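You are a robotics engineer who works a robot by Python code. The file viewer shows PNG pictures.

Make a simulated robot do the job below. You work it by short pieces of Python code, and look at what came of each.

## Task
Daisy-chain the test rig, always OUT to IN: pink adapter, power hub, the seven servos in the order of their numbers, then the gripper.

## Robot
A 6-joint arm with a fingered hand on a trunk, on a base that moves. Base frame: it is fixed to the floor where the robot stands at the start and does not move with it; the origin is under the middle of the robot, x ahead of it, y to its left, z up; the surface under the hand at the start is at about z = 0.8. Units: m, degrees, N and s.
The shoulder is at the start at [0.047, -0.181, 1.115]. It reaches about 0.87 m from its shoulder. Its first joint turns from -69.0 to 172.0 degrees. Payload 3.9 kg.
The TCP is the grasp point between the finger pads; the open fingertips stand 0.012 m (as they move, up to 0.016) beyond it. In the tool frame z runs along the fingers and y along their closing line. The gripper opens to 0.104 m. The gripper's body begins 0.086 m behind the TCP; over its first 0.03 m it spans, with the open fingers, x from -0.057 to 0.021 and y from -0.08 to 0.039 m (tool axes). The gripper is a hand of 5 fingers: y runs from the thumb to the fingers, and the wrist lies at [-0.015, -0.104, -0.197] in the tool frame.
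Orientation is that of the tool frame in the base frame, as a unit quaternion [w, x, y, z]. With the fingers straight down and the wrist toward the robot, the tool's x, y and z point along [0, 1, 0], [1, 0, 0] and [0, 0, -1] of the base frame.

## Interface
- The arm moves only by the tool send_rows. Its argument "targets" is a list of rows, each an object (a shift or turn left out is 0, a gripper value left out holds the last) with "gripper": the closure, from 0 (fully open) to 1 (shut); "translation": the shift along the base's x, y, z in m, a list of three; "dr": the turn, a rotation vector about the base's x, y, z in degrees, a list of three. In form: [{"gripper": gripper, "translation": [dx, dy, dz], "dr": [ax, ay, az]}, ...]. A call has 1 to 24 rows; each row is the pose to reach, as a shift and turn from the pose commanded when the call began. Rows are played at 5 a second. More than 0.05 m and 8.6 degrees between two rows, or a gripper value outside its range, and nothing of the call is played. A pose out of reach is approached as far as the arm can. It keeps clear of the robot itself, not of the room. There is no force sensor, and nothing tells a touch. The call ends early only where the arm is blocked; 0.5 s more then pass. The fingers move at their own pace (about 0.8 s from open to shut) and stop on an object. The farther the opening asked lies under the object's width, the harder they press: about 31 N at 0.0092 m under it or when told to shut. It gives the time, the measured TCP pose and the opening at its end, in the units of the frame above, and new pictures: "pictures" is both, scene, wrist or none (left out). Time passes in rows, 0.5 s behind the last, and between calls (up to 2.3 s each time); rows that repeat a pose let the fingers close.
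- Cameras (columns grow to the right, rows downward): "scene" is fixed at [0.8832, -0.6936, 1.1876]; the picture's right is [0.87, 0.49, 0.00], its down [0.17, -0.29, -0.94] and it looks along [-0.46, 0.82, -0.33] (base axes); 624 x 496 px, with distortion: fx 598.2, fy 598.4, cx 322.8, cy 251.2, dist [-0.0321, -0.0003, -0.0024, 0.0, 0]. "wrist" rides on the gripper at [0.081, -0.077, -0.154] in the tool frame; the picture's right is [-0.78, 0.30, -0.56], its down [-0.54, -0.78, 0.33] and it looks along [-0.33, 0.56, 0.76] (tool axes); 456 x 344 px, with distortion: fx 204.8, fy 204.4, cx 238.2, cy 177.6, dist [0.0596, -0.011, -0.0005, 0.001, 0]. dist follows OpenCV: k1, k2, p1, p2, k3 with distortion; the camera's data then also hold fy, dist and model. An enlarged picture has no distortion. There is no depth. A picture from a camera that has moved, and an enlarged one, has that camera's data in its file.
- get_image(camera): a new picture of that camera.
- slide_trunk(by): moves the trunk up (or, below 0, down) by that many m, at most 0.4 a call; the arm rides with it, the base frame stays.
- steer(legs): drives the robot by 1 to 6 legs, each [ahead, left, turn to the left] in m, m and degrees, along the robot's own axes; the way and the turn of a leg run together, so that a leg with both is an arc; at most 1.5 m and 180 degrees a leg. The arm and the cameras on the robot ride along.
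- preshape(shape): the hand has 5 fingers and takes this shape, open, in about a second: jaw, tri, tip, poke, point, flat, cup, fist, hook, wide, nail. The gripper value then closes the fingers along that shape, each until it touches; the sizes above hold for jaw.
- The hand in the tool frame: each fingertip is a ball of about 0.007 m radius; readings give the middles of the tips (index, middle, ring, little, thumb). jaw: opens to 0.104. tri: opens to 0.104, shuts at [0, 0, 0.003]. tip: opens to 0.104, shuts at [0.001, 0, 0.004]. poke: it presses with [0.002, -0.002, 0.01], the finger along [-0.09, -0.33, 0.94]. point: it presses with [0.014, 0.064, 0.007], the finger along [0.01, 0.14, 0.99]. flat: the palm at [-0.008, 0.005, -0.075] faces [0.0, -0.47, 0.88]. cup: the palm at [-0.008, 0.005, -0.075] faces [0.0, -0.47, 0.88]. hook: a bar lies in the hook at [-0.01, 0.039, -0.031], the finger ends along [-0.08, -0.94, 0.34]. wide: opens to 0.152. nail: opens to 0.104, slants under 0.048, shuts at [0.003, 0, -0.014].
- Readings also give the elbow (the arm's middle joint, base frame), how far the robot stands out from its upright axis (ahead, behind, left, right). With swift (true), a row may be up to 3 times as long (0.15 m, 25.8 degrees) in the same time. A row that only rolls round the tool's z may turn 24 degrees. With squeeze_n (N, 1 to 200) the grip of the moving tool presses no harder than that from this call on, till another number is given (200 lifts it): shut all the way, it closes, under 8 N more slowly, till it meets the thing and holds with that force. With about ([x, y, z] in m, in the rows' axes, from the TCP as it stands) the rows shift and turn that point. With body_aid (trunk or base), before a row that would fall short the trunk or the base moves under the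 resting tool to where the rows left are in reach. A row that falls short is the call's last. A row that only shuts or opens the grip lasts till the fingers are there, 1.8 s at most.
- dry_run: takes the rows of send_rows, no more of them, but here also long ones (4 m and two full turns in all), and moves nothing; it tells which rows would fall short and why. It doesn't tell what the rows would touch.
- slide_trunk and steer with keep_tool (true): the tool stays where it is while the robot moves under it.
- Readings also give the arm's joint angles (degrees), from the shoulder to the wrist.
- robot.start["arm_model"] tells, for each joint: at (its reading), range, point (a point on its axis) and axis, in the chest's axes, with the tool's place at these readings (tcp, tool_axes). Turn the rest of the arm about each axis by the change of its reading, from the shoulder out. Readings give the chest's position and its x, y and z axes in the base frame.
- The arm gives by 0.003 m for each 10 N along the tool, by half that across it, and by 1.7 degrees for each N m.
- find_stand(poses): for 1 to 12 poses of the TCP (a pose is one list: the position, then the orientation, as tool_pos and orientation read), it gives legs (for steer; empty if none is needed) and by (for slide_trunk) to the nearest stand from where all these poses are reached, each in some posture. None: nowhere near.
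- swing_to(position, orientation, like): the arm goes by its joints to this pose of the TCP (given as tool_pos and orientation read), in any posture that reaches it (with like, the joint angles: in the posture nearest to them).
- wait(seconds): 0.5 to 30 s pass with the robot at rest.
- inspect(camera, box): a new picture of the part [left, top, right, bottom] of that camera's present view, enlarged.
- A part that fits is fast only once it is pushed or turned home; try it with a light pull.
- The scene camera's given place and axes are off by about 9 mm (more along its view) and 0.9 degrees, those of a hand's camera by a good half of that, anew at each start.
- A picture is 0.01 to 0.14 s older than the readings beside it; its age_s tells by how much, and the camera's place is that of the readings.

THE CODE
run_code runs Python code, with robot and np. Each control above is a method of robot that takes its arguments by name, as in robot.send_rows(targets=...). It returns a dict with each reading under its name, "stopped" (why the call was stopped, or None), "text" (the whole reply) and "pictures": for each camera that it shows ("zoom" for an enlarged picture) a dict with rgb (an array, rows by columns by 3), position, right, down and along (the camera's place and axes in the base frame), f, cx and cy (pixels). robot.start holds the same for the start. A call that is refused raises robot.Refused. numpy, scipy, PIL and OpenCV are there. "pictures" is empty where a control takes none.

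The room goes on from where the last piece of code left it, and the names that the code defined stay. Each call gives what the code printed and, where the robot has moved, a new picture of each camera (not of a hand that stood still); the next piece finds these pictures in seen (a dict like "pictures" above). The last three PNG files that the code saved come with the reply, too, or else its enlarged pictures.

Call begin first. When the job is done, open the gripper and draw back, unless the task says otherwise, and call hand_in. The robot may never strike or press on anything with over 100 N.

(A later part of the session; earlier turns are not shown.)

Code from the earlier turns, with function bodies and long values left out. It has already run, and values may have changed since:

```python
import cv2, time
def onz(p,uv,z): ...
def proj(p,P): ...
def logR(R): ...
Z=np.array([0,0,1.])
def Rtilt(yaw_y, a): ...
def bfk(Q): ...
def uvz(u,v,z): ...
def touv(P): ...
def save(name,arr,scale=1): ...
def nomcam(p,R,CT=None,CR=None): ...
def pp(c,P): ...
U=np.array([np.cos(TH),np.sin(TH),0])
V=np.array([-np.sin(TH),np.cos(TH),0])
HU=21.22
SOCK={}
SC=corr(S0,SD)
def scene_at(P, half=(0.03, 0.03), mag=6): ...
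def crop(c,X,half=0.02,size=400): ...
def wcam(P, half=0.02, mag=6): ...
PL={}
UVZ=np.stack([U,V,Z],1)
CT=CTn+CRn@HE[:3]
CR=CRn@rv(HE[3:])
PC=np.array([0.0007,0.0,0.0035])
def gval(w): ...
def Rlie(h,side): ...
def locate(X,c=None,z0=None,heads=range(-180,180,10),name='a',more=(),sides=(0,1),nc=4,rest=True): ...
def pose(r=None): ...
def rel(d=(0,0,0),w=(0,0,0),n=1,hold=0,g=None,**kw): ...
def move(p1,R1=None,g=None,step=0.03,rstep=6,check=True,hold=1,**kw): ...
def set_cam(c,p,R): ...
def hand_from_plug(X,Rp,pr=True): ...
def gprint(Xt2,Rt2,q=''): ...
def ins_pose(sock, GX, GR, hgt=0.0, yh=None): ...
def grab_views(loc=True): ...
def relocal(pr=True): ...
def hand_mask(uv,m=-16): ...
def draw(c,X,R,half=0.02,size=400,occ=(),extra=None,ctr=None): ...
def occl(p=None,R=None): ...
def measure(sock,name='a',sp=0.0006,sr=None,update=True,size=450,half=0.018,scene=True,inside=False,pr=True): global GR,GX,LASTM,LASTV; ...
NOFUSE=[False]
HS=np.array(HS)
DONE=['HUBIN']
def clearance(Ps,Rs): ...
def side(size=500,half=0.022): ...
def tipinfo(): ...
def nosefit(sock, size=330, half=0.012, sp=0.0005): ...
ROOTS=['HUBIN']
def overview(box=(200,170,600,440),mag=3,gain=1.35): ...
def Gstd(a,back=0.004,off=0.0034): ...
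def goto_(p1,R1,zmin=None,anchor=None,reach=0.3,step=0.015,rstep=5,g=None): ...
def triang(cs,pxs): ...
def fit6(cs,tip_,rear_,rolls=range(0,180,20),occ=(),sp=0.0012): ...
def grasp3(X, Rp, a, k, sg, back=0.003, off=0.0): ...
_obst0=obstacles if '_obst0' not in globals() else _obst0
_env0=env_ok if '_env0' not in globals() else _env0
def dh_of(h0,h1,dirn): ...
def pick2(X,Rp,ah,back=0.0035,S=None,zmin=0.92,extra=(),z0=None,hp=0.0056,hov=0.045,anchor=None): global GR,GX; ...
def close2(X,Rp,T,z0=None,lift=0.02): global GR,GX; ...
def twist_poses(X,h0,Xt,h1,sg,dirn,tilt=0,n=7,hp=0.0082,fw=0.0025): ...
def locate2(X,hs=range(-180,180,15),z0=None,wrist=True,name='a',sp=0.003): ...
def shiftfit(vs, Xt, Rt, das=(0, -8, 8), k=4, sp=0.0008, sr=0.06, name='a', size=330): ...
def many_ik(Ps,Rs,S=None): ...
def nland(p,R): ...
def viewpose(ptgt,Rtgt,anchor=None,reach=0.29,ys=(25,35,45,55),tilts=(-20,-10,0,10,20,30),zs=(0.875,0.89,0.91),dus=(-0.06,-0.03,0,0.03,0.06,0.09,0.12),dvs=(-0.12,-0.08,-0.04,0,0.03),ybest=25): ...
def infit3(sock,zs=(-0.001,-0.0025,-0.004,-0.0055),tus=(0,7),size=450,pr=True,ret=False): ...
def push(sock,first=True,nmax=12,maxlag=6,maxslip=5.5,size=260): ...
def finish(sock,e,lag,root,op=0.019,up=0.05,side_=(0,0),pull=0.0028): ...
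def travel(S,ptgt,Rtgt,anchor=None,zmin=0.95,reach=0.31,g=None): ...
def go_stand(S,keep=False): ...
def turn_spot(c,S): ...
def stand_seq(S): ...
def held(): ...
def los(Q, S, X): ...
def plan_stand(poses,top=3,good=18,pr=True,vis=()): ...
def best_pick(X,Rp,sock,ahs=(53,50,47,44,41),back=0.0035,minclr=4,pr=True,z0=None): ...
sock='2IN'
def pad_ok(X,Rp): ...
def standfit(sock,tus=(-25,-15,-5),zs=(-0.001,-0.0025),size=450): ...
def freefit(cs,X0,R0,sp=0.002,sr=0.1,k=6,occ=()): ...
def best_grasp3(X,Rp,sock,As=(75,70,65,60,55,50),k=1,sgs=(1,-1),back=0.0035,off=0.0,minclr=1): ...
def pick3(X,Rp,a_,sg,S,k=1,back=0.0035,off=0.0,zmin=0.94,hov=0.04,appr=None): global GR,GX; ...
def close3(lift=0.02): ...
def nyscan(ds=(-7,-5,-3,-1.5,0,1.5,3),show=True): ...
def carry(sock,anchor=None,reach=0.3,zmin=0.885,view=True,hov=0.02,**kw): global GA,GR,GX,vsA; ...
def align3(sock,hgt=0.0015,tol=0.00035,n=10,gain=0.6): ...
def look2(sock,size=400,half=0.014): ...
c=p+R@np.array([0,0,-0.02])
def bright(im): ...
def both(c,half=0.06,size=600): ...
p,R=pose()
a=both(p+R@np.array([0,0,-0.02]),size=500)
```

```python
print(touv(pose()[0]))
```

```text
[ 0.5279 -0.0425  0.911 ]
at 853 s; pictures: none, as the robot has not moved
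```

```python
def lookat(X,yaws=range(0,360,20),tilts=(-45,-30,-15,0,15,30),dmax=0.24,minclr=25,zs=(0.9,0.93),go=True,want=None):
    p0,R0=pose(); Ps=[];Rs=[];cost=[]; ang=lambda A,B:np.linalg.norm(logR(A@B.T)); ring=X+0.018*np.array([[0,0,0],[1,0,0],[-1,0,0],[0,1,0],[0,-1,0],[0,0,1]])
    for y in yaws:
        for a in tilts:
            R=Rtilt(HU+y,a); an=ang(R,R0)
            if an>1.6: continue
            for z in zs:
                for du in np.arange(-0.09,0.1,0.03):
                    for dv in np.arange(-0.09,0.1,0.03):
                        P=X+du*U+dv*V; P[2]=z; c=nomcam(P,R,CT,CR); d=X-c['position']; dist=np.linalg.norm(d)
                        if dist>dmax+0.04 or d@c['along']<0.5*dist: continue
                        uv=proj(c,ring)
                        if hand_mask(uv,0).any() or (uv<20).any() or (uv>[436,324]).any(): continue
                        Ps.append(P); Rs.append(R); cost.append(an+8*np.linalg.norm(P-p0)+10*dist+(0 if want is None else 2*abs(d@want)/dist))
    o=np.argsort(cost)[:600]; Ps=[Ps[i] for i in o]; Rs=[Rs[i] for i in o]; sc,Q=many_ik(Ps,Rs)
    for j in np.where(sc>8)[0][:120]:
        if clearance([Ps[j]],[Rs[j]])[0]>minclr and nland(Ps[j],Rs[j])>=4:
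            if go: goto_(Ps[j],Rs[j],zmin=min(p0[2],Ps[j][2])); relocal()
            return Ps[j],Rs[j]
    raise RuntimeError('no look pose')
c=onz(SC,[(390.5,283)],0.825)[0]; print(touv(c)); lookat(c); 
p,R=pose(); sA=scene_at([c],(0.04,0.04)); wA=set_cam(wcam([c],0.04),p,R); kS,kW=crop(sA,c,0.04,600),crop(wA,c,0.04,600); save('a',np.hstack([bright(kS['rgb']),bright(kW['rgb'])]))
```

```text
[ 0.5306 -0.0635  0.825 ]
reloc [0.7 0.1 0.7] 12 0.11
at 855 s; pictures: scene, wrist, a.png
```

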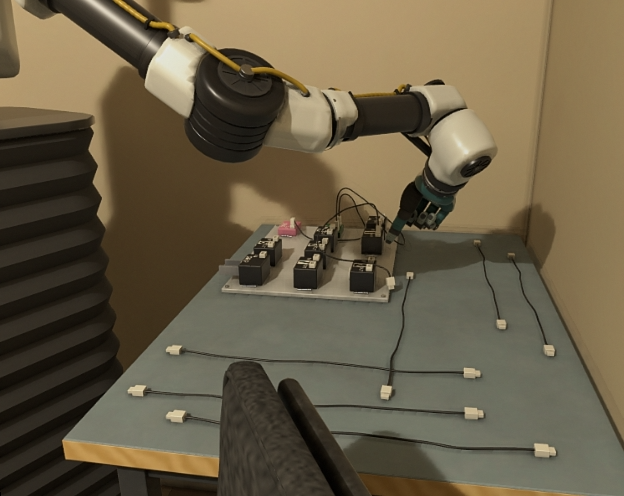

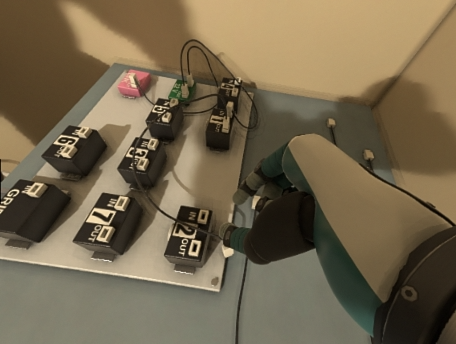

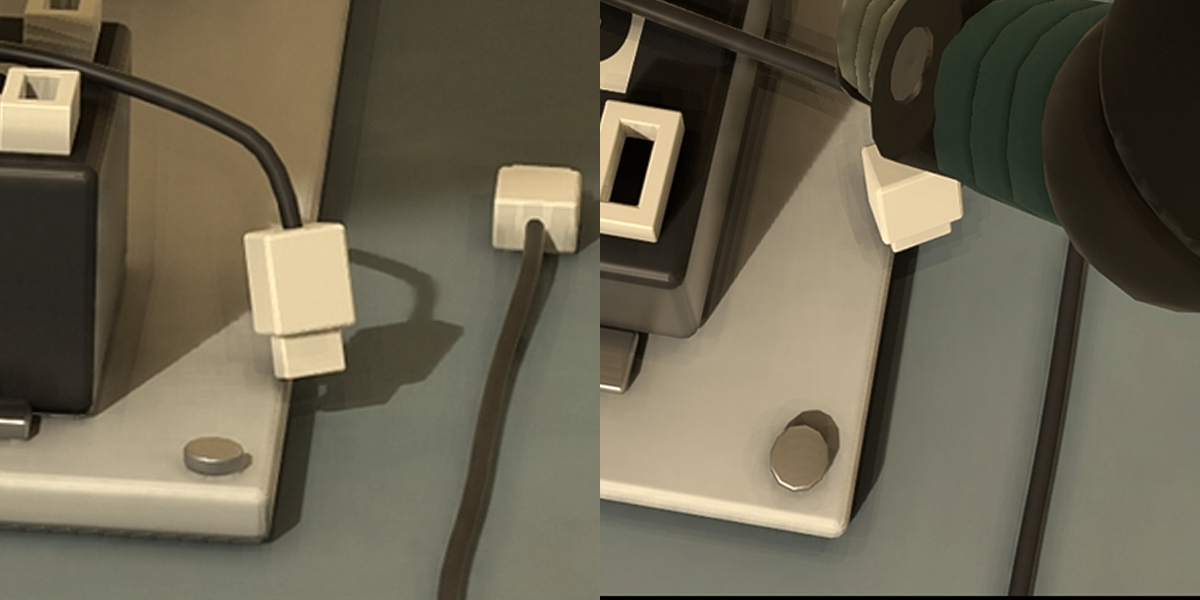

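```python
tip_=triang([kS,kW],[(311,374),(322,238)]); print(touv(tip_))
rear_=tip_+uvz(-0.004,0.004,0.019)
X,Rp,q=fit6([sA,wA],tip_,rear_,occ=occl(),sp=0.002); X,Rp=freefit([sA,wA],X,Rp,sp=0.001,sr=0.08,occ=occl()); print(touv(Rp[:,0]),touv(Rp[:,1]))
a_,sg,S=best_grasp3(X,Rp,sock,As=(75,70,65,60,55,50))
```

```text
[ 0.5321 -0.0517  0.8096]
plug [ 0.5295 -0.0475  0.8219] head -57.4 elev [-72.3   2.3  17.6] [(0.72, 129), (0.59, 48)]
[ 0.1639 -0.2566 -0.9525] [0.902  0.4299 0.0394]
75 1 (-7.7, '2', 4)
75 -1 (-14.5, '2', 12)
70 1 (-7.1, '2', 4)
70 -1 (-13.5, '2', 12)
65 1 (-6.4, '2', 4)
65 -1 (-15.7, '2', 10)
60 1 (-5.8, '2', 4)
60 -1 (-18.3, '2', 10)
55 1 (-5.1, '2', 4)
55 -1 (-20.9, '2', 10)
50 1 (-4.5, '2', 4)
50 -1 (-22.0, '2', 10)
at 855 s; pictures: a.png
```

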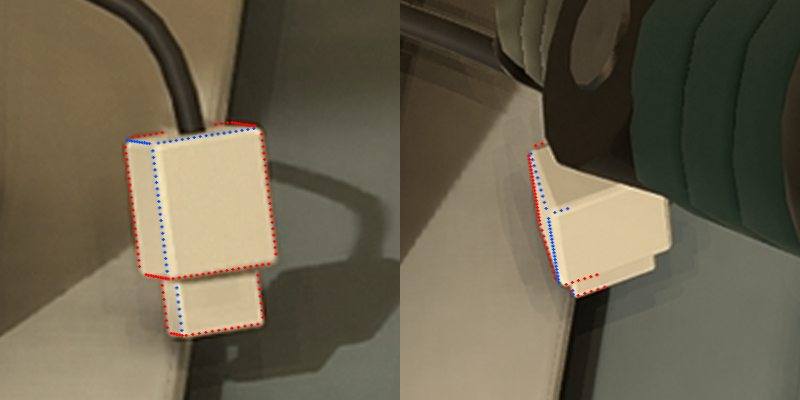

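```python
print(HS.round(3))
def GT(a,sg=1,back=0.0035):
    n=np.array([-np.cos(np.radians(a)),0,np.sin(np.radians(a))]); e3=np.array([0,sg*1.,0]); return PC+back*n+np.array([0,-0.001,0]),np.stack([n,np.cross(e3,n),e3],1)
def handlos(p,R,X):
    d=SC['position']-X; d/=np.linalg.norm(d); W=p+HS[:,:3]@R.T-X; t=np.maximum(W@d,0); dist=np.linalg.norm(W-t[:,None]*d,axis=1)-HS[:,3]; return round(dist.min()*1000,1),int(dist.argmin())
for a_ in (75,70,65,60):
    for sg in (1,-1):
        pk,Rk=grasp3(X,Rp,a_,2,sg); print(a_,sg,'y',touv(Rk[:,1]).round(2),'z',touv(Rk[:,2]).round(2),clearance([pk],[Rk]))
    for yh in (0,180):
        P,R=ins_pose(sock,*GT(a_),0.0,yh=yh); P2,R2=ins_pose(sock,*GT(a_),-0.007,yh=yh); S,sc,Qs=plan_stand([(P,R),(P+0.03*Z,R)],1,good=16,pr=False,vis=(0,)); print('   ins',yh,clearance([P2],[R2]),handlos(P,R,SOCK[sock]),S.round(3),round(sc))
```

```text
[[ 0.002  0.022 -0.012  0.008]
 [ 0.003  0.036 -0.035  0.009]
 [ 0.004  0.033 -0.056  0.009]
 [ 0.005  0.028 -0.078  0.011]
 [ 0.    -0.026 -0.014  0.01 ]
 [ 0.    -0.031 -0.03   0.009]
 [ 0.    -0.036 -0.045  0.011]
 [ 0.001 -0.038 -0.06   0.016]
 [ 0.002 -0.04  -0.078  0.02 ]
 [ 0.    -0.045 -0.1    0.023]
 [-0.011  0.026 -0.026  0.009]
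 [-0.009  0.002 -0.034  0.008]
 [-0.028  0.016 -0.03   0.009]
 [-0.026 -0.006 -0.042  0.008]
 [-0.044  0.002 -0.038  0.009]
 [-0.04  -0.012 -0.052  0.008]
 [-0.046  0.007 -0.054  0.009]
 [-0.012  0.03  -0.075  0.011]
 [-0.03   0.024 -0.074  0.011]
 [-0.047  0.012 -0.07   0.011]
 [-0.04   0.012 -0.09   0.018]
 [-0.04  -0.015 -0.108  0.018]
 [-0.04  -0.04  -0.125  0.018]
 [-0.017  0.012 -0.09   0.018]
 [-0.017 -0.015 -0.108  0.018]
 [-0.017 -0.04  -0.125  0.018]
 [ 0.006  0.012 -0.09   0.018]
 [ 0.006 -0.015 -0.108  0.018]
 [ 0.006 -0.04  -0.125  0.018]
 [-0.015 -0.06  -0.145  0.035]
 [-0.015 -0.104 -0.197  0.05 ]
 [ 0.084 -0.085 -0.166  0.022]]
75 1 y [ 0.4  -0.87  0.3 ] z [ 0.39 -0.14 -0.91] (-7.7, '2', 5)
75 -1 y [-0.4   0.87 -0.3 ] z [-0.08 -0.36 -0.93] (6.1, '2', 1)
   ins 0 (23.2, '2IN', 0) (np.float64(15.4), 14) [-0.081 -0.221 85.3    0.198] 26
   ins 180 (23.2, '2IN', 0) (np.float64(31.3), 0) [ -0.015  -0.17  105.      0.2  ] 15
70 1 y [ 0.4  -0.87  0.3 ] z [ 0.46 -0.09 -0.88] (-8.7, '2', 5)
70 -1 y [-0.4   0.87 -0.3 ] z [-0.15 -0.39 -0.91] (8.9, '2', 1)
   ins 0 (23.0, '2IN', 0) (np.float64(10.1), 14) [-0.081 -0.221 85.3    0.198] 23
   ins 180 (23.0, '2IN', 0) (np.float64(31.4), 0) [ -0.045  -0.218 115.      0.2  ] 13
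65 1 y [ 0.4  -0.87  0.3 ] z [ 0.53 -0.05 -0.85] (-10.1, '2', 14)
65 -1 y [-0.4   0.87 -0.3 ] z [-0.23 -0.41 -0.88] (10.8, '2', 0)
   ins 0 (21.3, '2OUT', 12) (np.float64(4.8), 14) [-0.081 -0.221 85.3    0.198] 21
   ins 180 (22.7, '2IN', 0) (np.float64(31.3), 0) [ -0.015  -0.218 115.      0.2  ] 13
60 1 y [ 0.4  -0.87  0.3 ] z [ 0.59 -0.01 -0.81] (-11.4, '2', 5)
60 -1 y [-0.4   0.87 -0.3 ] z [-0.31 -0.44 -0.84] (12.0, '2', 0)
   ins 0 (18.0, '2OUT', 12) (np.float64(-0.4), 14) [-0.081 -0.221 85.3    0.198] 19
   ins 180 (22.1, '2IN', 4) (np.float64(31.2), 0) [ -0.045  -0.17  115.      0.2  ] 10
at 855 s; pictures: none, as the robot has not moved
```

```python
a_,sg=70,-1; pk,Rk=grasp3(X,Rp,a_,2,sg,0.0035)
S,sc,Qs=plan_stand([(pk,Rk),(pk+0.04*Z,Rk),ins_pose(sock,*GT(a_),-0.006),ins_pose(sock,*GT(a_),0.03)],1,good=14,vis=(2,))
ap=-Rk[:,2]; q=pick3(X,Rp,a_,sg,S,k=2,back=0.0035,zmin=0.87,hov=0.04,appr=ap)
```

```text
feasible 31 current -99
   [-0.045 -0.218 85.     0.2  ] 15 [[31, 32, 53, 51, -95, -61], [-9, 25, 111, -6, -73, 81]]
ride [ 0.52 -0.03  0.95] -> [ 0.56 -0.04  0.96]
stand [-0.038 -0.216 85.3    0.198]
reloc [-1.6  0.6  0.1] 12 0.14
hand corr [-0.7 -0.  -0.4] [(41, 49)]
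hand corr [-0.5  0.6  0. ] [(56, 65)]
hand corr [-0.1  1.   0.2] [(52, 66)]
hand corr [0.2 0.8 0.3] [(54, 68)]
in hand [-0.  -1.   6.7] T a 70.0 n.y 0.0 roll -0.3 pinch in plug [-3.3  0.4 -1. ] 
pads in plug [[-1.9, 0.6, -16.1], [-3.4, 1.5, 16.2]]
at 862 s; pictures: scene, wrist, a.png
```

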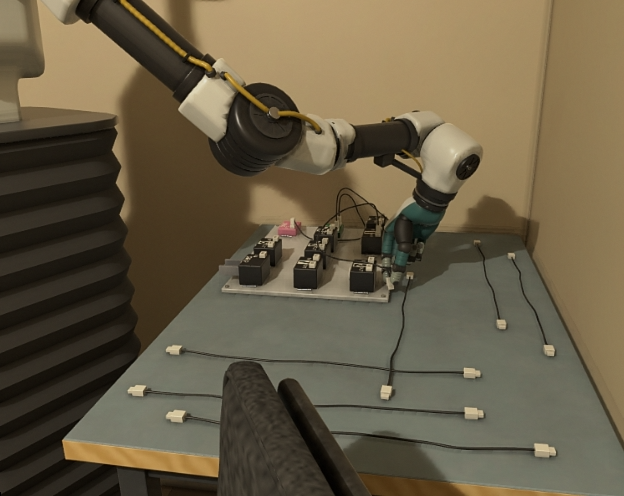

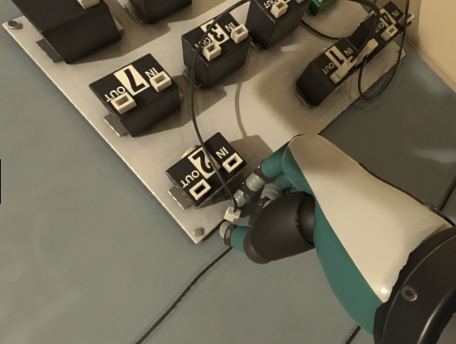

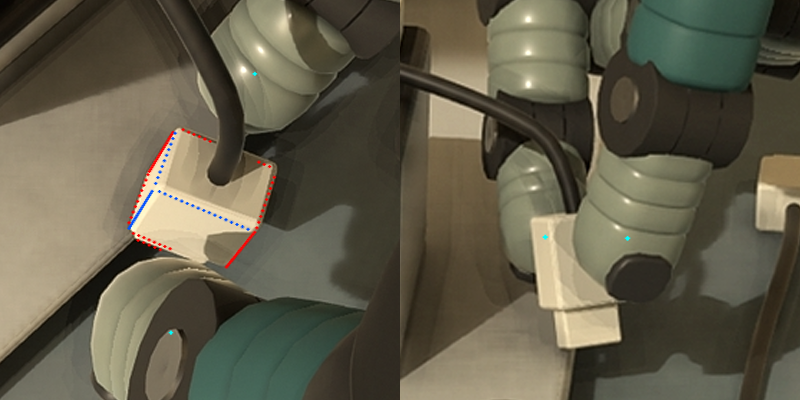

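```python
rel(0.0007*Z,n=1,hold=1); hand_from_plug(X,Rp); p,R=pose(); GX,GR=R.T@(X-p),R.T@Rp
close3(0.03); rel(0.02*Z,n=3,hold=1); relocal(); vs=grab_views(); GX,GR=shiftfit(vs,GX,GR,name='a',size=450); print(tipinfo())
```

```text
hand corr [-0.3  0.2 -0. ] [(55, 67)]
idx [2.7, 10.6, 4.5] th [0.6, -8.2, 1.8] d 19.1 w 6.4
idx [2.7, 10.6, 4.5] th [0.6, -8.2, 1.8] d 19.1 w 6.4
reloc [-0.4 -0.1 -1.3] 13 0.15
reloc [-0.  0.  0.] 13 0.14
in hand [-0.1 -0.2  7.1] T a 71.2 n.y -0.8 roll 6.6 pinch in plug [-3.6  0.5 -0.1] [(0.7, 86), (0.54, 36)]
in hand [-0.1 -0.   7.1] T a 71.0 n.y -0.7 roll 8.1 pinch in plug [-3.6  0.4  0.1] [(0.71, 87), (0.54, 35)]
idx [2.7, 10.6, 4.5] th [0.7, -8.2, 3.9] d 18.9 w 5.3
at 868 s; pictures: scene, wrist, a.png
```

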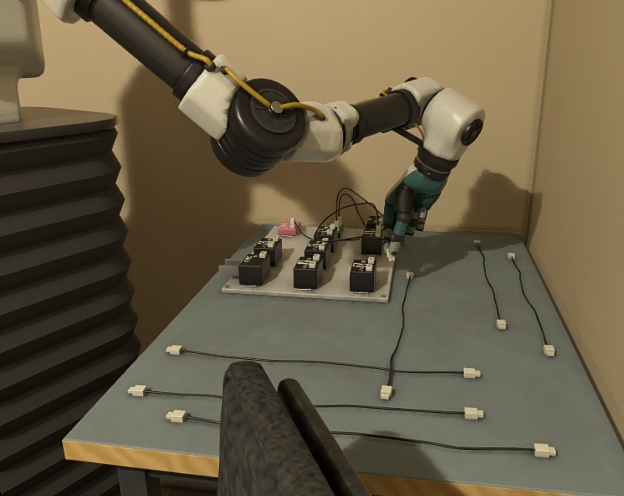

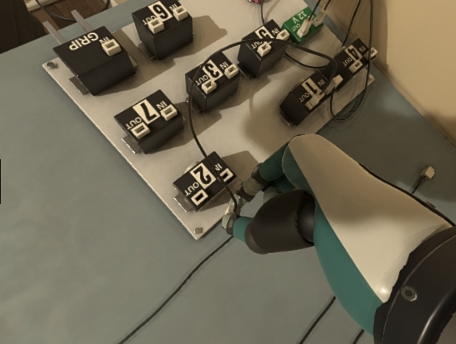

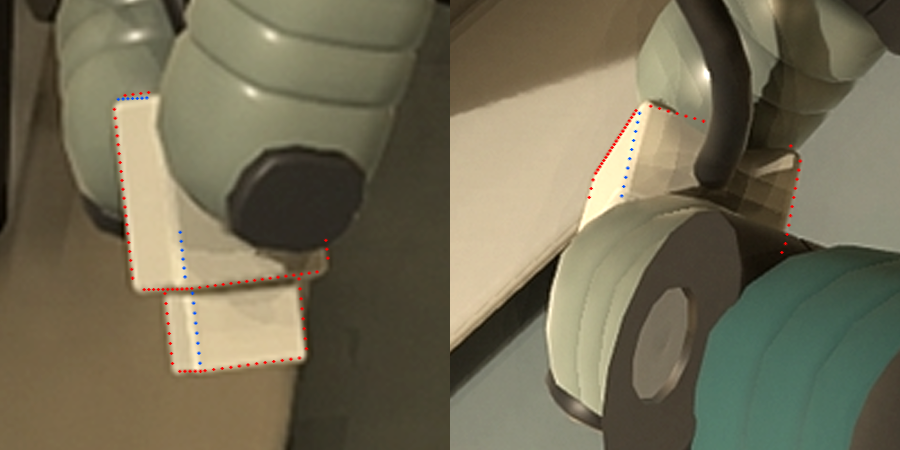

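```python
P,R=ins_pose(sock,GX,GR,0.03,yh=50); P=P+0.01*U; goto_(P,R,zmin=0.87); relocal(); vs1=grab_views(); GX,GR=shiftfit(vs1,GX,GR,name=None,das=(0,)); oc=occl(np.zeros(3),np.eye(3)); ims=[draw(c,GX,GR,0.016,330,occ=oc) for c in vs1]; print(tipinfo())
P,R=ins_pose(sock,GX,GR,0.015); goto_(P,R,zmin=0.87); relocal(); move(*ins_pose(sock,GX,GR,0.005),step=0.005); measure(sock,sp=0.0005,sr=(0.05,0.025,0.03),size=330,half=0.016,name=None); gprint(GX,GR)
save('a',np.hstack(ims+[LASTM]))
```

```text
reloc [ 0.5 -0.3  0.4] 16 0.16
reloc [ 0.  0. -0.] 16 0.18
in hand [-0.3 -0.2  7.2] T a 70.0 n.y -2.8 roll 5.9 pinch in plug [-3.8  0.3  0. ] [(0.67, 92), (0.68, 34)]
in hand [-0.3 -0.2  7.2] T a 69.9 n.y -3.0 roll 5.8 pinch in plug [-3.8  0.3  0. ] [(0.67, 92), (0.68, 34)]
idx [2.7, 10.6, 4.5] th [0.7, -8.2, 3.9] d 18.9 w 5.3
reloc [ 1.2 -0.4  0.6] 4 0.13
tip-sock [ 0.56 -0.47  5.18] tilt [ 0.6 -0.2] yaw -1.4 [(0.73, 74), (0.56, 35)] loc 5 | vs rigid [ 0.4 -0.  -0.1] tips d 18.9 roll 6.3 ny 3.4
in hand [-0.3  0.1  7.4] T a 69.7 n.y -2.5 roll 4.6 pinch in plug [-4.   0.4  0.3]
at 876 s; pictures: scene, wrist, a.png
```

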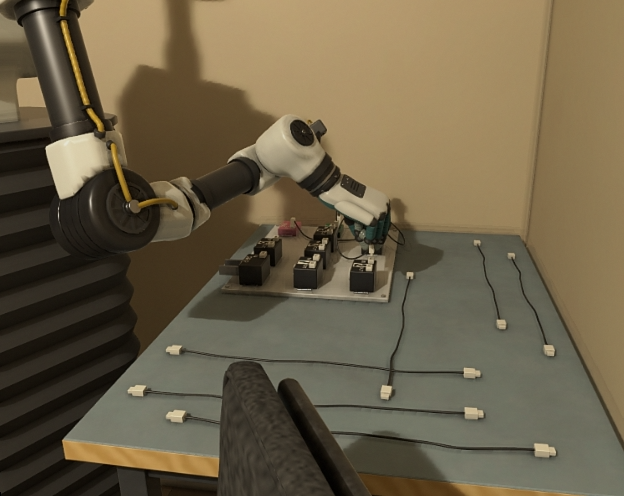

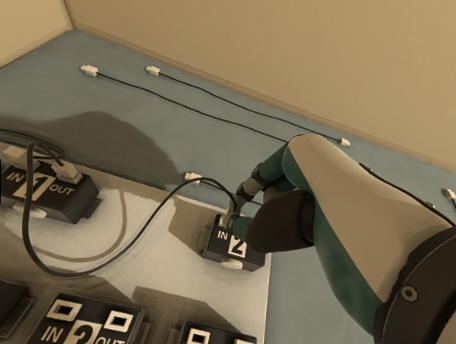

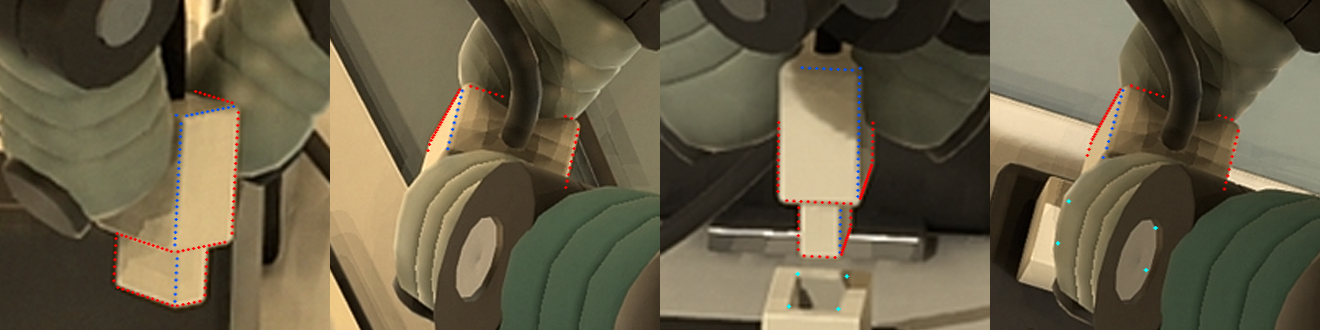

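```python
def mouth(sock,size=330,half=0.008):
    c=SOCK[sock]+0.003*Z; s=scene_at([c],(0.015,0.015)); k=crop(s,c,half,size); im=np.clip(k['rgb'].astype(float)*225/np.percentile(k['rgb'],98),0,255).astype(np.uint8)
    for x,y in pp(k,np.array([SOCK[sock]+a*0.0034*U-0.0048*V for a in (-1,1)])): cv2.circle(im,(int(x*16),int(y*16)),24,(0,255,255),-1,cv2.LINE_AA,4)
    return im
move(*ins_pose(sock,GX,GR,0.003),step=0.004,rstep=3); measure(sock,sp=0.0004,sr=(0.03,0.02,0.02),name=None)
e=align3(sock,0.0015); ims=[mouth(sock)]; print(nosefit(sock)[:3])
NOFUSE[0]=True
for k in range(2):
    rel(-0.0014*Z,n=2,hold=1); im,e,lag,t,tilt,dd=infit3(sock,zs=(0.0005,-0.001,-0.002),tus=(0,),size=330); ims.append(mouth(sock))
save('a',np.hstack(ims+[im[:330]]))
```

```text
tip-sock [ 0.42 -0.36  2.52] tilt [ 0.4 -0.1] yaw -1.4 [(0.7, 74), (0.53, 36)] loc 6 | vs rigid [ 0.1  0.1 -0.1] tips d 18.9 roll 6.3 ny 2.9
[ 0.47 -0.33  2.51]; [ 0.24 -0.12  2.27]; 
(np.float64(0.023863782358765597), np.float64(0.029031940988335073), [(0.7, 74)])
rigid [-0.2 -0.4  0.9] lag [-0.5 -0.3  0.1] d 18.9 | fit [0.  0.1 1. ] tilt [1. 1.] yaw -1 [0.7, 0.55]
rigid [-0.4 -0.3  0. ] lag [-0.6 -0.2  0.6] d 18.9 | fit [-0.  -0.1  0.2] tilt [2. 0.] yaw -1 [0.7, 0.56]
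at 879 s; pictures: scene, wrist, a.png
```

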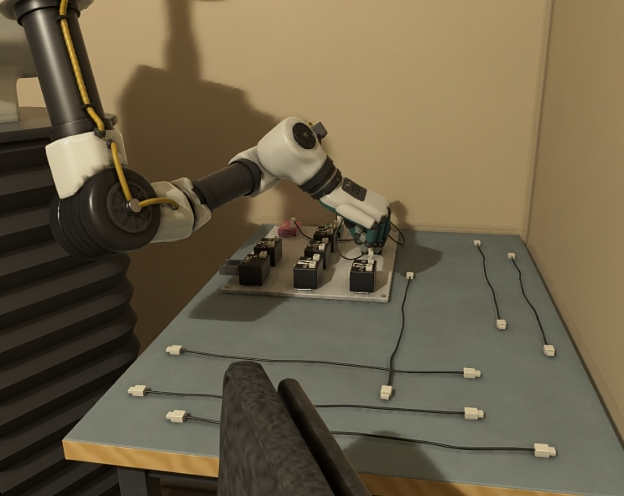

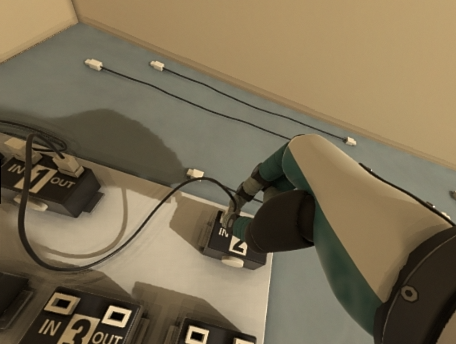

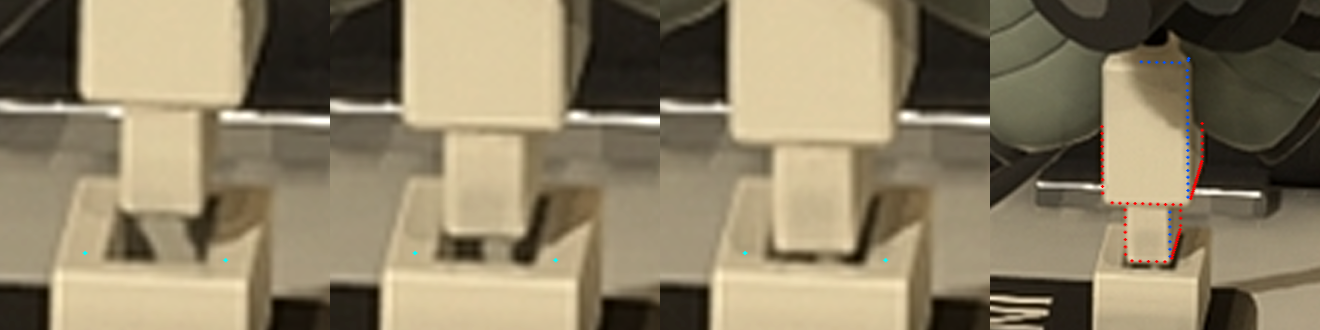

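```python
ims=[]
for k in range(2):
    rel(-0.0011*Z,n=2,hold=1); im,e,lag,t,tilt,dd=infit3(sock,zs=(0,-0.001,-0.002),tus=(0,),size=330); ims.append(mouth(sock))
save('a',np.hstack(ims+[im[:330],im[330:]]))
```

```text
rigid [ 0.  -0.8 -0.9] lag [-0.2 -0.7  0.7] d 18.9 | fit [-0.  -0.1 -0.4] tilt [1. 2.] yaw -1 [0.67, 0.56]
rigid [-0.5 -0.7 -1.8] lag [-0.7 -0.6  1. ] d 18.9 | fit [-0.1 -0.1 -1. ] tilt [2. 1.] yaw -1 [0.66, 0.58]
at 880 s; pictures: scene, wrist, a.png
```

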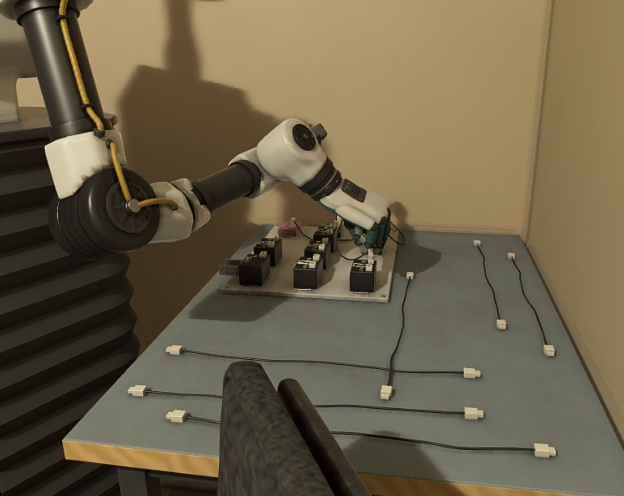

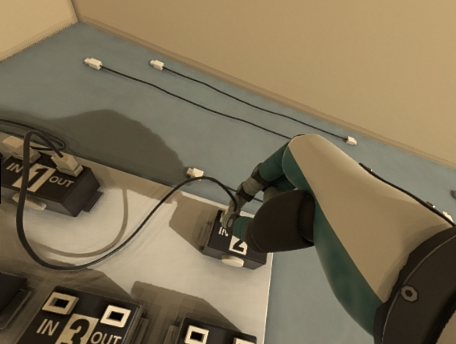

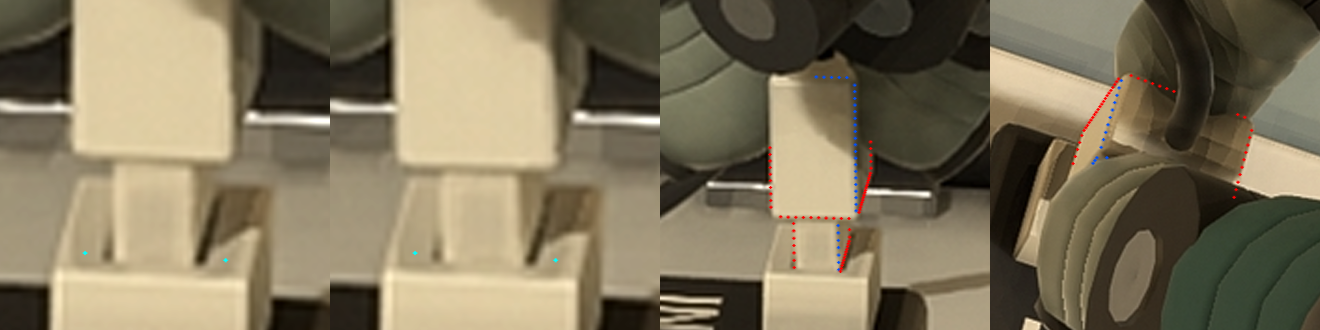

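```python
def push2(sock,z0=-1.0,nmax=10,maxlag=5.5,maxslip=5.0,size=260,step=0.0013,dmin=None):
    NOFUSE[0]=True; ims=[]; home=0; t=np.array([0,0,z0]); tilt=np.zeros(2); T=abs(GR[1,2])>abs(GR[1,1]); dmin=(15 if T else 18.5) if dmin is None else dmin
    for k in range(nmax):
        d=-step*Z+uvz(*np.clip(0.12*tilt,-0.4,0.4),0)/1000
        rel(d,n=2,hold=1); z=t[2]/1000
        im,e,lag,t,tilt,dd=infit3(sock,zs=sorted({max(z-x,-0.006) for x in (0,0.001,0.002,0.003)}),tus=(0,) if T else (0,7),size=size); ims.append(im)
        if t[2]<-5.3 and e[2]<-6.3: home+=1
        if home>=2 or (home and lag[2]>4.2) or lag[2]>maxlag or dd<dmin or t[2]-e[2]>maxslip: break
    idx=sorted(set(np.linspace(0,len(ims)-1,min(6,len(ims))).round().astype(int))); save('a',np.hstack([ims[i] for i in idx])); print('home',home); return e,lag,home
e,lag,home=push2(sock)
```

```text
rigid [-0.8 -0.6 -2.1] lag [-1.  -0.5  1.9] d 18.7 | fit [-0.2 -0.  -1.1] tilt [4. 3.] yaw -1 [0.67, 0.59]
rigid [-0.2 -0.4 -2.9] lag [-0.9 -0.7  2.4] d 18.7 | fit [-0.1 -0.  -1.8] tilt [2. 2.] yaw -0 [0.67, 0.57]
rigid [ 0.1  0.7 -3.5] lag [-0.8  0.2  3.1] d 18.7 | fit [ 0.   0.  -2.2] tilt [ 2. -1.] yaw -1 [0.69, 0.58]
rigid [ 0.7  1.1 -3.9] lag [-0.5  0.7  4. ] d 18.7 | fit [-0.1  0.  -2.7] tilt [-1. -3.] yaw -1 [0.7, 0.58]
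rigid [ 0.6 -0.  -4.9] lag [-0.5 -0.1  4.3] d 18.1 | fit [-0.1 -0.  -3.5] tilt [1. 2.] yaw -1 [0.67, 0.61]
rigid [ 0.4  1.1 -6.8] lag [-0.8  0.9  3.7] d 17.9 | fit [-0.2  0.1 -5.2] tilt [ 1. -1.] yaw -0 [0.69, 0.66]
rigid [ 0.1  2.3 -8.4] lag [-1.3  2.   3.4] d 17.9 | fit [-0.   0.8 -6.9] tilt [ 3. -2.] yaw 0 [0.72, 0.65]
rigid [ 0.   1.7 -8.4] lag [-1.7  1.6  4.7] d 17.9 | fit [ 0.2  0.5 -6.9] tilt [ 3. -1.] yaw 0 [0.7, 0.64]
home 2
at 886 s; pictures: scene, wrist, a.png
```

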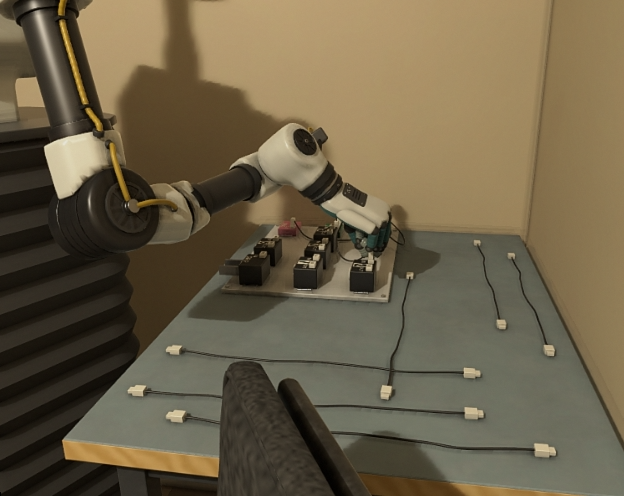

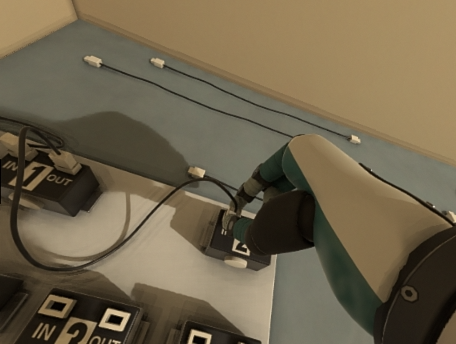

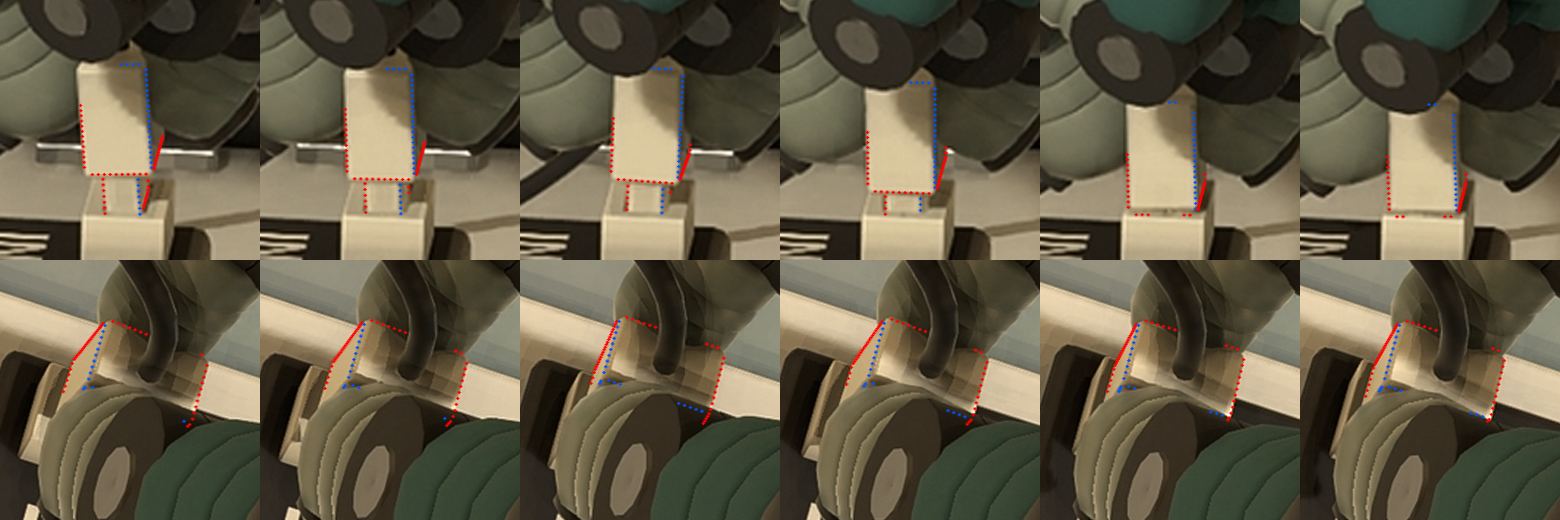

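```python
finish(sock,e,lag,True,op=0.016,up=0.05,side_=(0,-0.025)); print(DONE); save('a',overview((200,160,480,320),4))
```

```text
rigid [-0.8  1.4 -6.5] lag [-1.   0.1 -1.9] d 18.5 | fit [ 0.1  0.  -6. ] tilt [ 3. -1.] yaw -0 [0.69, 0.6]
2IN tip [ 0.04  0.16 -5.75] tilt [ 2.2 -0.1] [(0.73, 87), (0.61, 69)]
['HUBIN', 'LINKOUT', 'HUBOUT', '1IN', '1OUT', '2IN']
at 893 s; pictures: scene, wrist, b.png, a.png
```

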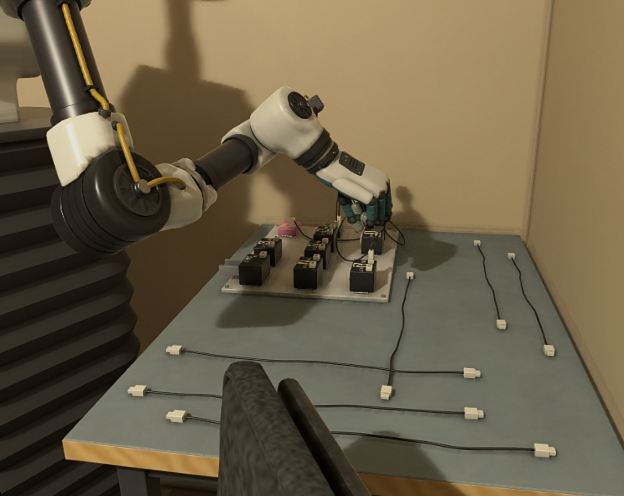

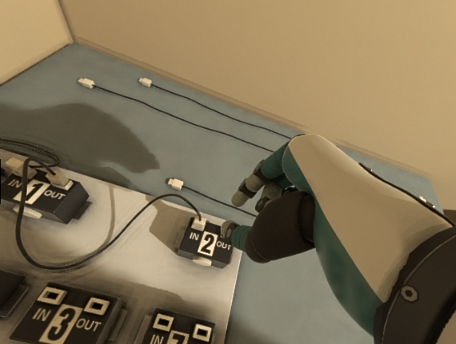

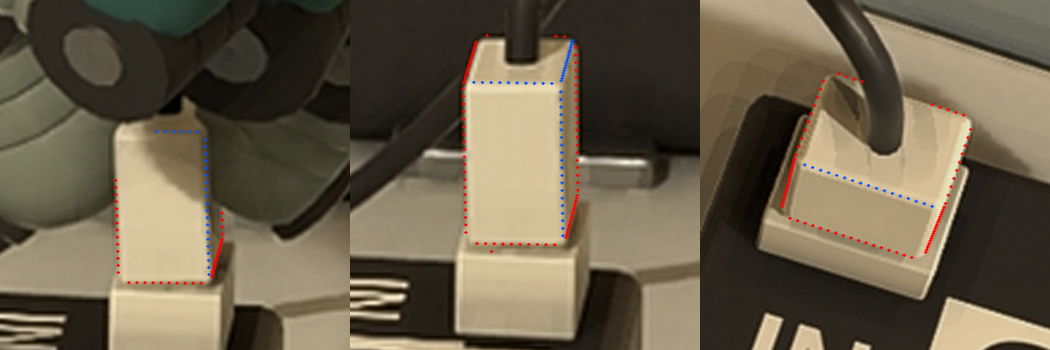

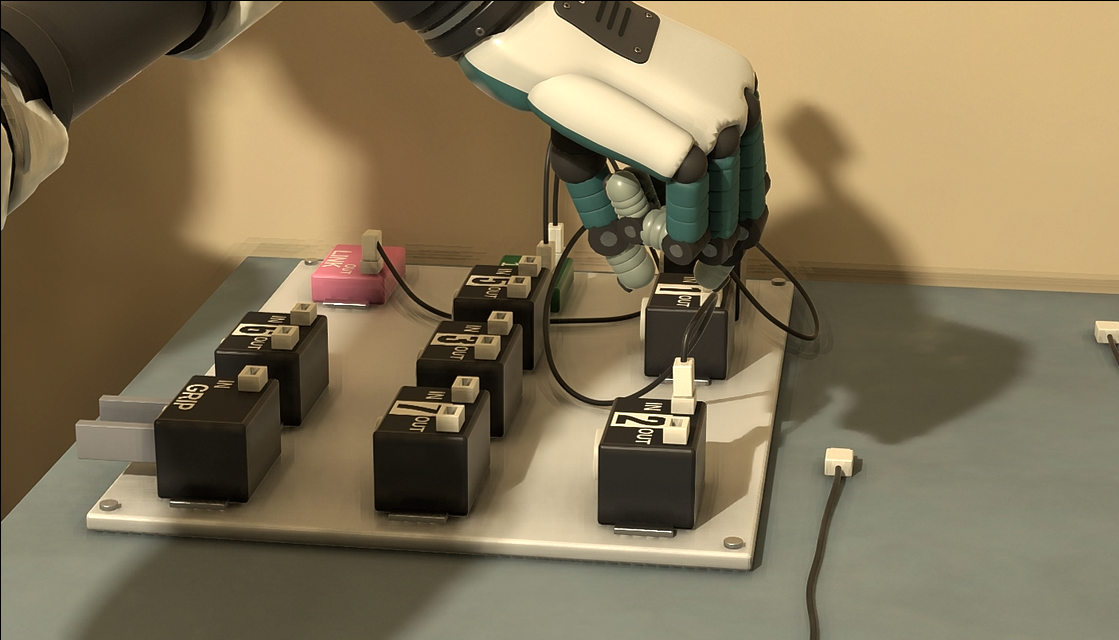

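```python
print(PL['4b'])
sock='3IN'; X,Rp=locate(uvz(.563,.028,0.805),heads=range(80,140,10),sides=(0,))
ah,S=best_pick(X,Rp,sock)
```

```text
(array([0.5147, 0.2302, 0.8044]), array([[-0.3227, -0.9465, -0.0032],
       [ 0.9465, -0.3227, -0.0016],
       [ 0.0005, -0.0035,  1.    ]]))
plug [0.5601 0.0278 0.8046] head 89.7 up [-0.01  0.02  1.  ] score 1.07 iou 0.83 next [(1.04, 0, 90), (1.01, 0, 91), (0.96, 0, 89)]
53 (7.7, 'board', 0) [-0.08  -0.218 95.     0.   ] 0 [[0, 80, 64, 147, -81, -164], [0, 0, 0, 0, 0, 0]]
50 (8.0, 'board', 0) [-0.08  -0.265 95.     0.1  ] -1 [[44, 49, 24, 92, -98, -170], [0, 0, 0, 0, 0, 0]]
47 (8.4, 'board', 0) [ -0.015  -0.218 105.      0.2  ] 0 [[-4, 57, 48, 127, -77, -172], [0, 0, 0, 0, 0, 0]]
44 (8.7, 'board', 0) [-0.08 -0.17 95.    0.  ] 0 [[-24, 83, 55, -22, 84, -1], [0, 0, 0, 0, 0, 0]]
41 (9.1, 'board', 0) [-0.045 -0.218 65.     0.   ] 0 [[57, 21, 60, 72, -115, -137], [0, 0, 0, 0, 0, 0]]
at 893 s; pictures: a.png
```

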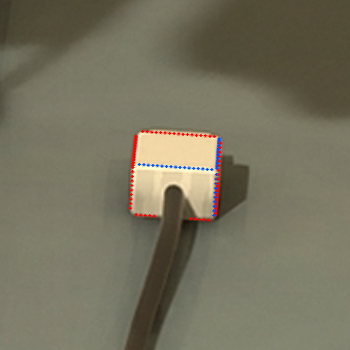

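```python
ah,S=best_pick(X,Rp,None)
for a_ in (51,45):
    print('ins',a_); plan_stand([ins_pose(sock,*Gstd(a_),-0.006),ins_pose(sock,*Gstd(a_),0.03)],2,vis=(0,))
for h in (30,45,60,75):
    print('head',h); best_pick(X,Rlie(h,0) ,sock,ahs=(53,50))
```

```text
53 (7.7, 'board', 0) [-0.015 -0.218 85.     0.1  ] 18 [[18, 48, 67, 107, -87, -154]]
ins 51
feasible 0 current -99
   [-0.038 -0.216 85.3    0.198] -99 [[0, 0, 0, 0, 0, 0], [0, 0, 0, 0, 0, 0]]
   [-0.045 -0.218 85.     0.2  ] -99 [[0, 0, 0, 0, 0, 0], [0, 0, 0, 0, 0, 0]]
ins 45
feasible 0 current -99
   [-0.038 -0.216 85.3    0.198] -99 [[0, 0, 0, 0, 0, 0], [0, 0, 0, 0, 0, 0]]
   [-0.045 -0.218 85.     0.2  ] -99 [[0, 0, 0, 0, 0, 0], [0, 0, 0, 0, 0, 0]]
head 30
53 clr (-16.5, '2INroot', 24)
50 clr (-14.2, '2INroot', 24)
head 45
53 clr (-21.4, '2INplug', 26)
50 clr (-19.7, '2INplug', 26)
head 60
53 clr (-9.4, '2INplug', 3)
50 clr (-8.2, '2INplug', 3)
head 75
53 clr (1.5, '2', 2)
50 clr (2.0, '2', 2)
at 893 s; pictures: none, as the robot has not moved
```

```python
for s_ in ('3IN','3OUT','4IN','4OUT','5IN','5OUT','6IN','6OUT','7IN','7OUT','GIN','2OUT'):
    out=[]
    for a_ in (45,51,65):
        P,R=ins_pose(s_,*Gstd(a_),-0.007); out.append(clearance([P],[R]))
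    print(s_,out)
```

```text
3IN [(15.5, '3OUT', 4), (16.0, '3OUT', 4), (17.1, '3OUT', 4)]
3OUT [(2.4, '2INroot', 9), (12.2, '2INroot', 9), (18.0, '3IN', 0)]
4IN [(15.5, '4OUT', 4), (16.0, '4OUT', 4), (17.1, '4OUT', 4)]
4OUT [(16.7, '4IN', 0), (17.2, '4IN', 0), (18.0, '4IN', 0)]
5IN [(0.1, '1OUTroot', 9), (4.6, '1OUTroot', 21), (15.6, 'HUBOUTroot', 1)]
5OUT [(-6.8, '1OUTroot', 20), (-7.0, '1OUTroot', 20), (2.0, '1OUTroot', 20)]
6IN [(5.7, '3', 14), (12.1, '3', 14), (17.1, '6OUT', 4)]
6OUT [(5.7, '3', 14), (12.1, '3', 14), (18.0, '6IN', 0)]
7IN [(-6.8, '2INroot', 20), (-7.0, '2INroot', 20), (2.0, '2INroot', 20)]
7OUT [(3.1, '2INroot', 20), (3.0, '2INroot', 20), (8.9, '2INroot', 20)]
GIN [(5.7, '7', 14), (12.1, '7', 14), (22.0, 'GIN', 0)]
2OUT [(6.6, '2INplug', 0), (6.4, '2INplug', 0), (5.4, '2INroot', 0)]
at 893 s; pictures: none, as the robot has not moved
```

```python
RH={'HUBIN':0.068,'HUBOUT':0.068,'1OUT':0.066,'2IN':0.04}
def obstacles():
    nm,c,h=_obst0(); nm=list(nm); c=list(c); h=list(h)
    for n in ROOTS: H=RH.get(n,0.066); nm.append(n+'root'); c.append(touv(SOCK[n])+[0,0,(H+0.014)/2]); h.append([0.002,0.002,(H-0.014)/2])
    nm.append('chair'); c.append([0.5,-0.62,0.8]); h.append([0.13,0.1,0.22])
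    return nm,np.array(c),np.array(h)
def env_ok(Q,cp,cR):
    ok=_env0(Q,cp,cR); p,R,pts,_=bfk(Q); T=(np.einsum('nij,nkj->nki',cR,pts)+cp[:,None])@UVZ
    chain=np.concatenate([T[:,2:],(T[:,3:4]+T[:,4:5])/2,(T[:,2:3]+T[:,3:4])/2],1); rad=np.array([0.075,0.065,0.05,0.035,0.045,0.06])
    for n in ROOTS:
        t=touv(SOCK[n]); q=chain-t; q[...,2]=np.maximum(q[...,2]-RH.get(n,0.066),0); ok&=(np.linalg.norm(q,axis=2)>rad+0.003).all(1)
    return ok
for a_ in (51,):
    print('ins',a_); plan_stand([ins_pose(sock,*Gstd(a_),-0.006),ins_pose(sock,*Gstd(a_),0.03)],2,vis=(0,))
ah,S=best_pick(X,Rp,sock)
```

```text
ins 51
feasible 171 current 34
   [-0.038 -0.216 85.3    0.198] 34 [[18, 30, 76, 78, -80, -22], [17, 33, 83, 80, -81, -16]]
   [-0.045 -0.218 85.     0.2  ] 33 [[19, 29, 73, 78, -81, -24], [18, 32, 80, 79, -82, -18]]
53 (7.7, 'board', 0) [-0.045 -0.218 95.     0.1  ] 8 [[6, 62, 59, 126, -82, -164], [-3, 64, 99, 108, -58, -9]]
at 893 s; pictures: none, as the robot has not moved
```

```python
im,T=pick2(X,Rp,ah,0.0035,S=S,zmin=0.94); ok=pad_ok(X,Rp); print(ok); save('a',np.hstack([im,side(350,0.03)]))
```

```text
clr (6.8, 'board', 0)
ride [ 0.56 -0.01  1.08] -> [0.52 0.09 0.96]
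stand [-0.042 -0.213 94.9    0.1  ]
hand corr [-0.9 -0.2  0.5] [(68, 68)]
hand corr [-0.5 -0.1  0.8] [(76, 76)]
hand corr [-0.7 -0.1  0.9] [(69, 69)]
final off [-0.5 -0.3  1.3]
PC in plug [-3.9  1.5  2.7]
True
at 909 s; pictures: scene, wrist, a.png
```

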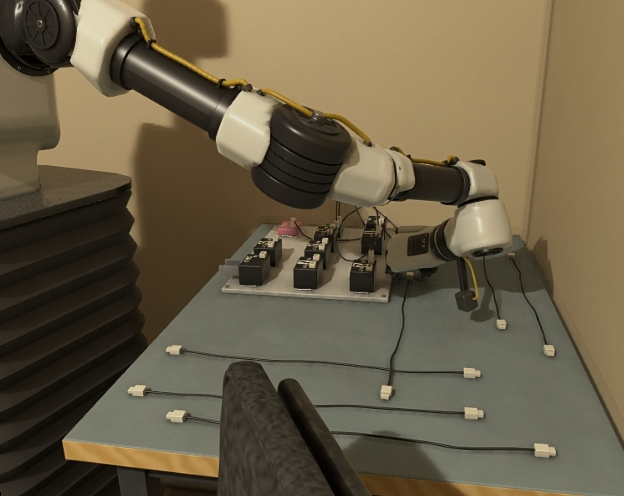

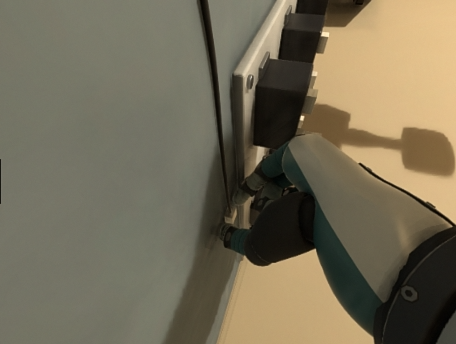

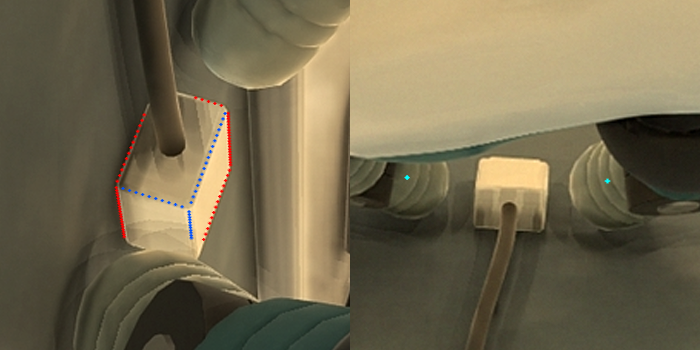

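```python
close2(X,Rp,False); 
if held():
    p,R=pose(); goto_(p+0.05*Z,R); print(tipinfo()); carry(sock,None,0.3,0.9)
```

```text
idx [0.2, 11.7, 5.2] th [0.0, -10.9, 3.4] d 22.7 w 4.6
idx [0.5, 11.2, 4.7] th [-0.3, -12.8, 3.3] d 24.1 w 5.2
in hand [ 1.  -1.2  8.5] W a 53.4 n.y 0.1 roll 0.0 pinch in plug [-3.9  1.2  3.2] 
idx [0.5, 11.2, 4.7] th [0.1, -11.0, 2.7] d 22.3 w 5.2
view [0.467 0.073 0.89 ] (25, 0) 16
idx [0.5, 11.2, 4.7] th [-0.4, -11.7, 2.9] d 23.0 w 5.2
reloc [ 1.2 -0.  -0.3] 14 0.18
in hand [-0.  -0.9  9.4] W a 44.1 n.y 1.9 roll -0.0 pinch in plug [-4.6  1.   3.7] [(0.68, 98), (0.58, 42)]
in hand [-0.  -0.9  9.4] W a 44.2 n.y 1.8 roll 0.1 pinch in plug [-4.6  1.   3.7] [(0.68, 98), (0.58, 42)]
clr (16.7, '3OUT', 4)
reloc [-0.7  0.4  0.4] 11 0.1
idx [0.5, 11.2, 4.7] th [-0.4, -11.7, 2.9] d 23.0 w 3.6
tip-sock [ 0.01 -0.54  7.52] tilt [ 0.8 -0.2] yaw 1.5 [(0.75, 54), (0.58, 40)] loc 9 | vs rigid [-0.1 -0.8 -0.1] tips d 23.0 roll 4.8 ny -3.3
in hand [ 0.1 -1.6  9.6] W a 43.5 n.y 1.8 roll 1.6 pinch in plug [-4.6  1.7  4.1] 
tip-sock [0.05 0.18 3.56] tilt [ 1.  -0.2] yaw 0.4 [(0.75, 51), (0.58, 40)] loc 9 | vs rigid [ 0.2 -0.1  0.1] tips d 23.0 roll 4.8 ny -3.2
in hand [ 0.2 -1.8  9.5] W a 42.7 n.y 1.8 roll 2.0 pinch in plug [-4.4  1.8  4.2]
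at 929 s; pictures: scene, wrist, b.png
```

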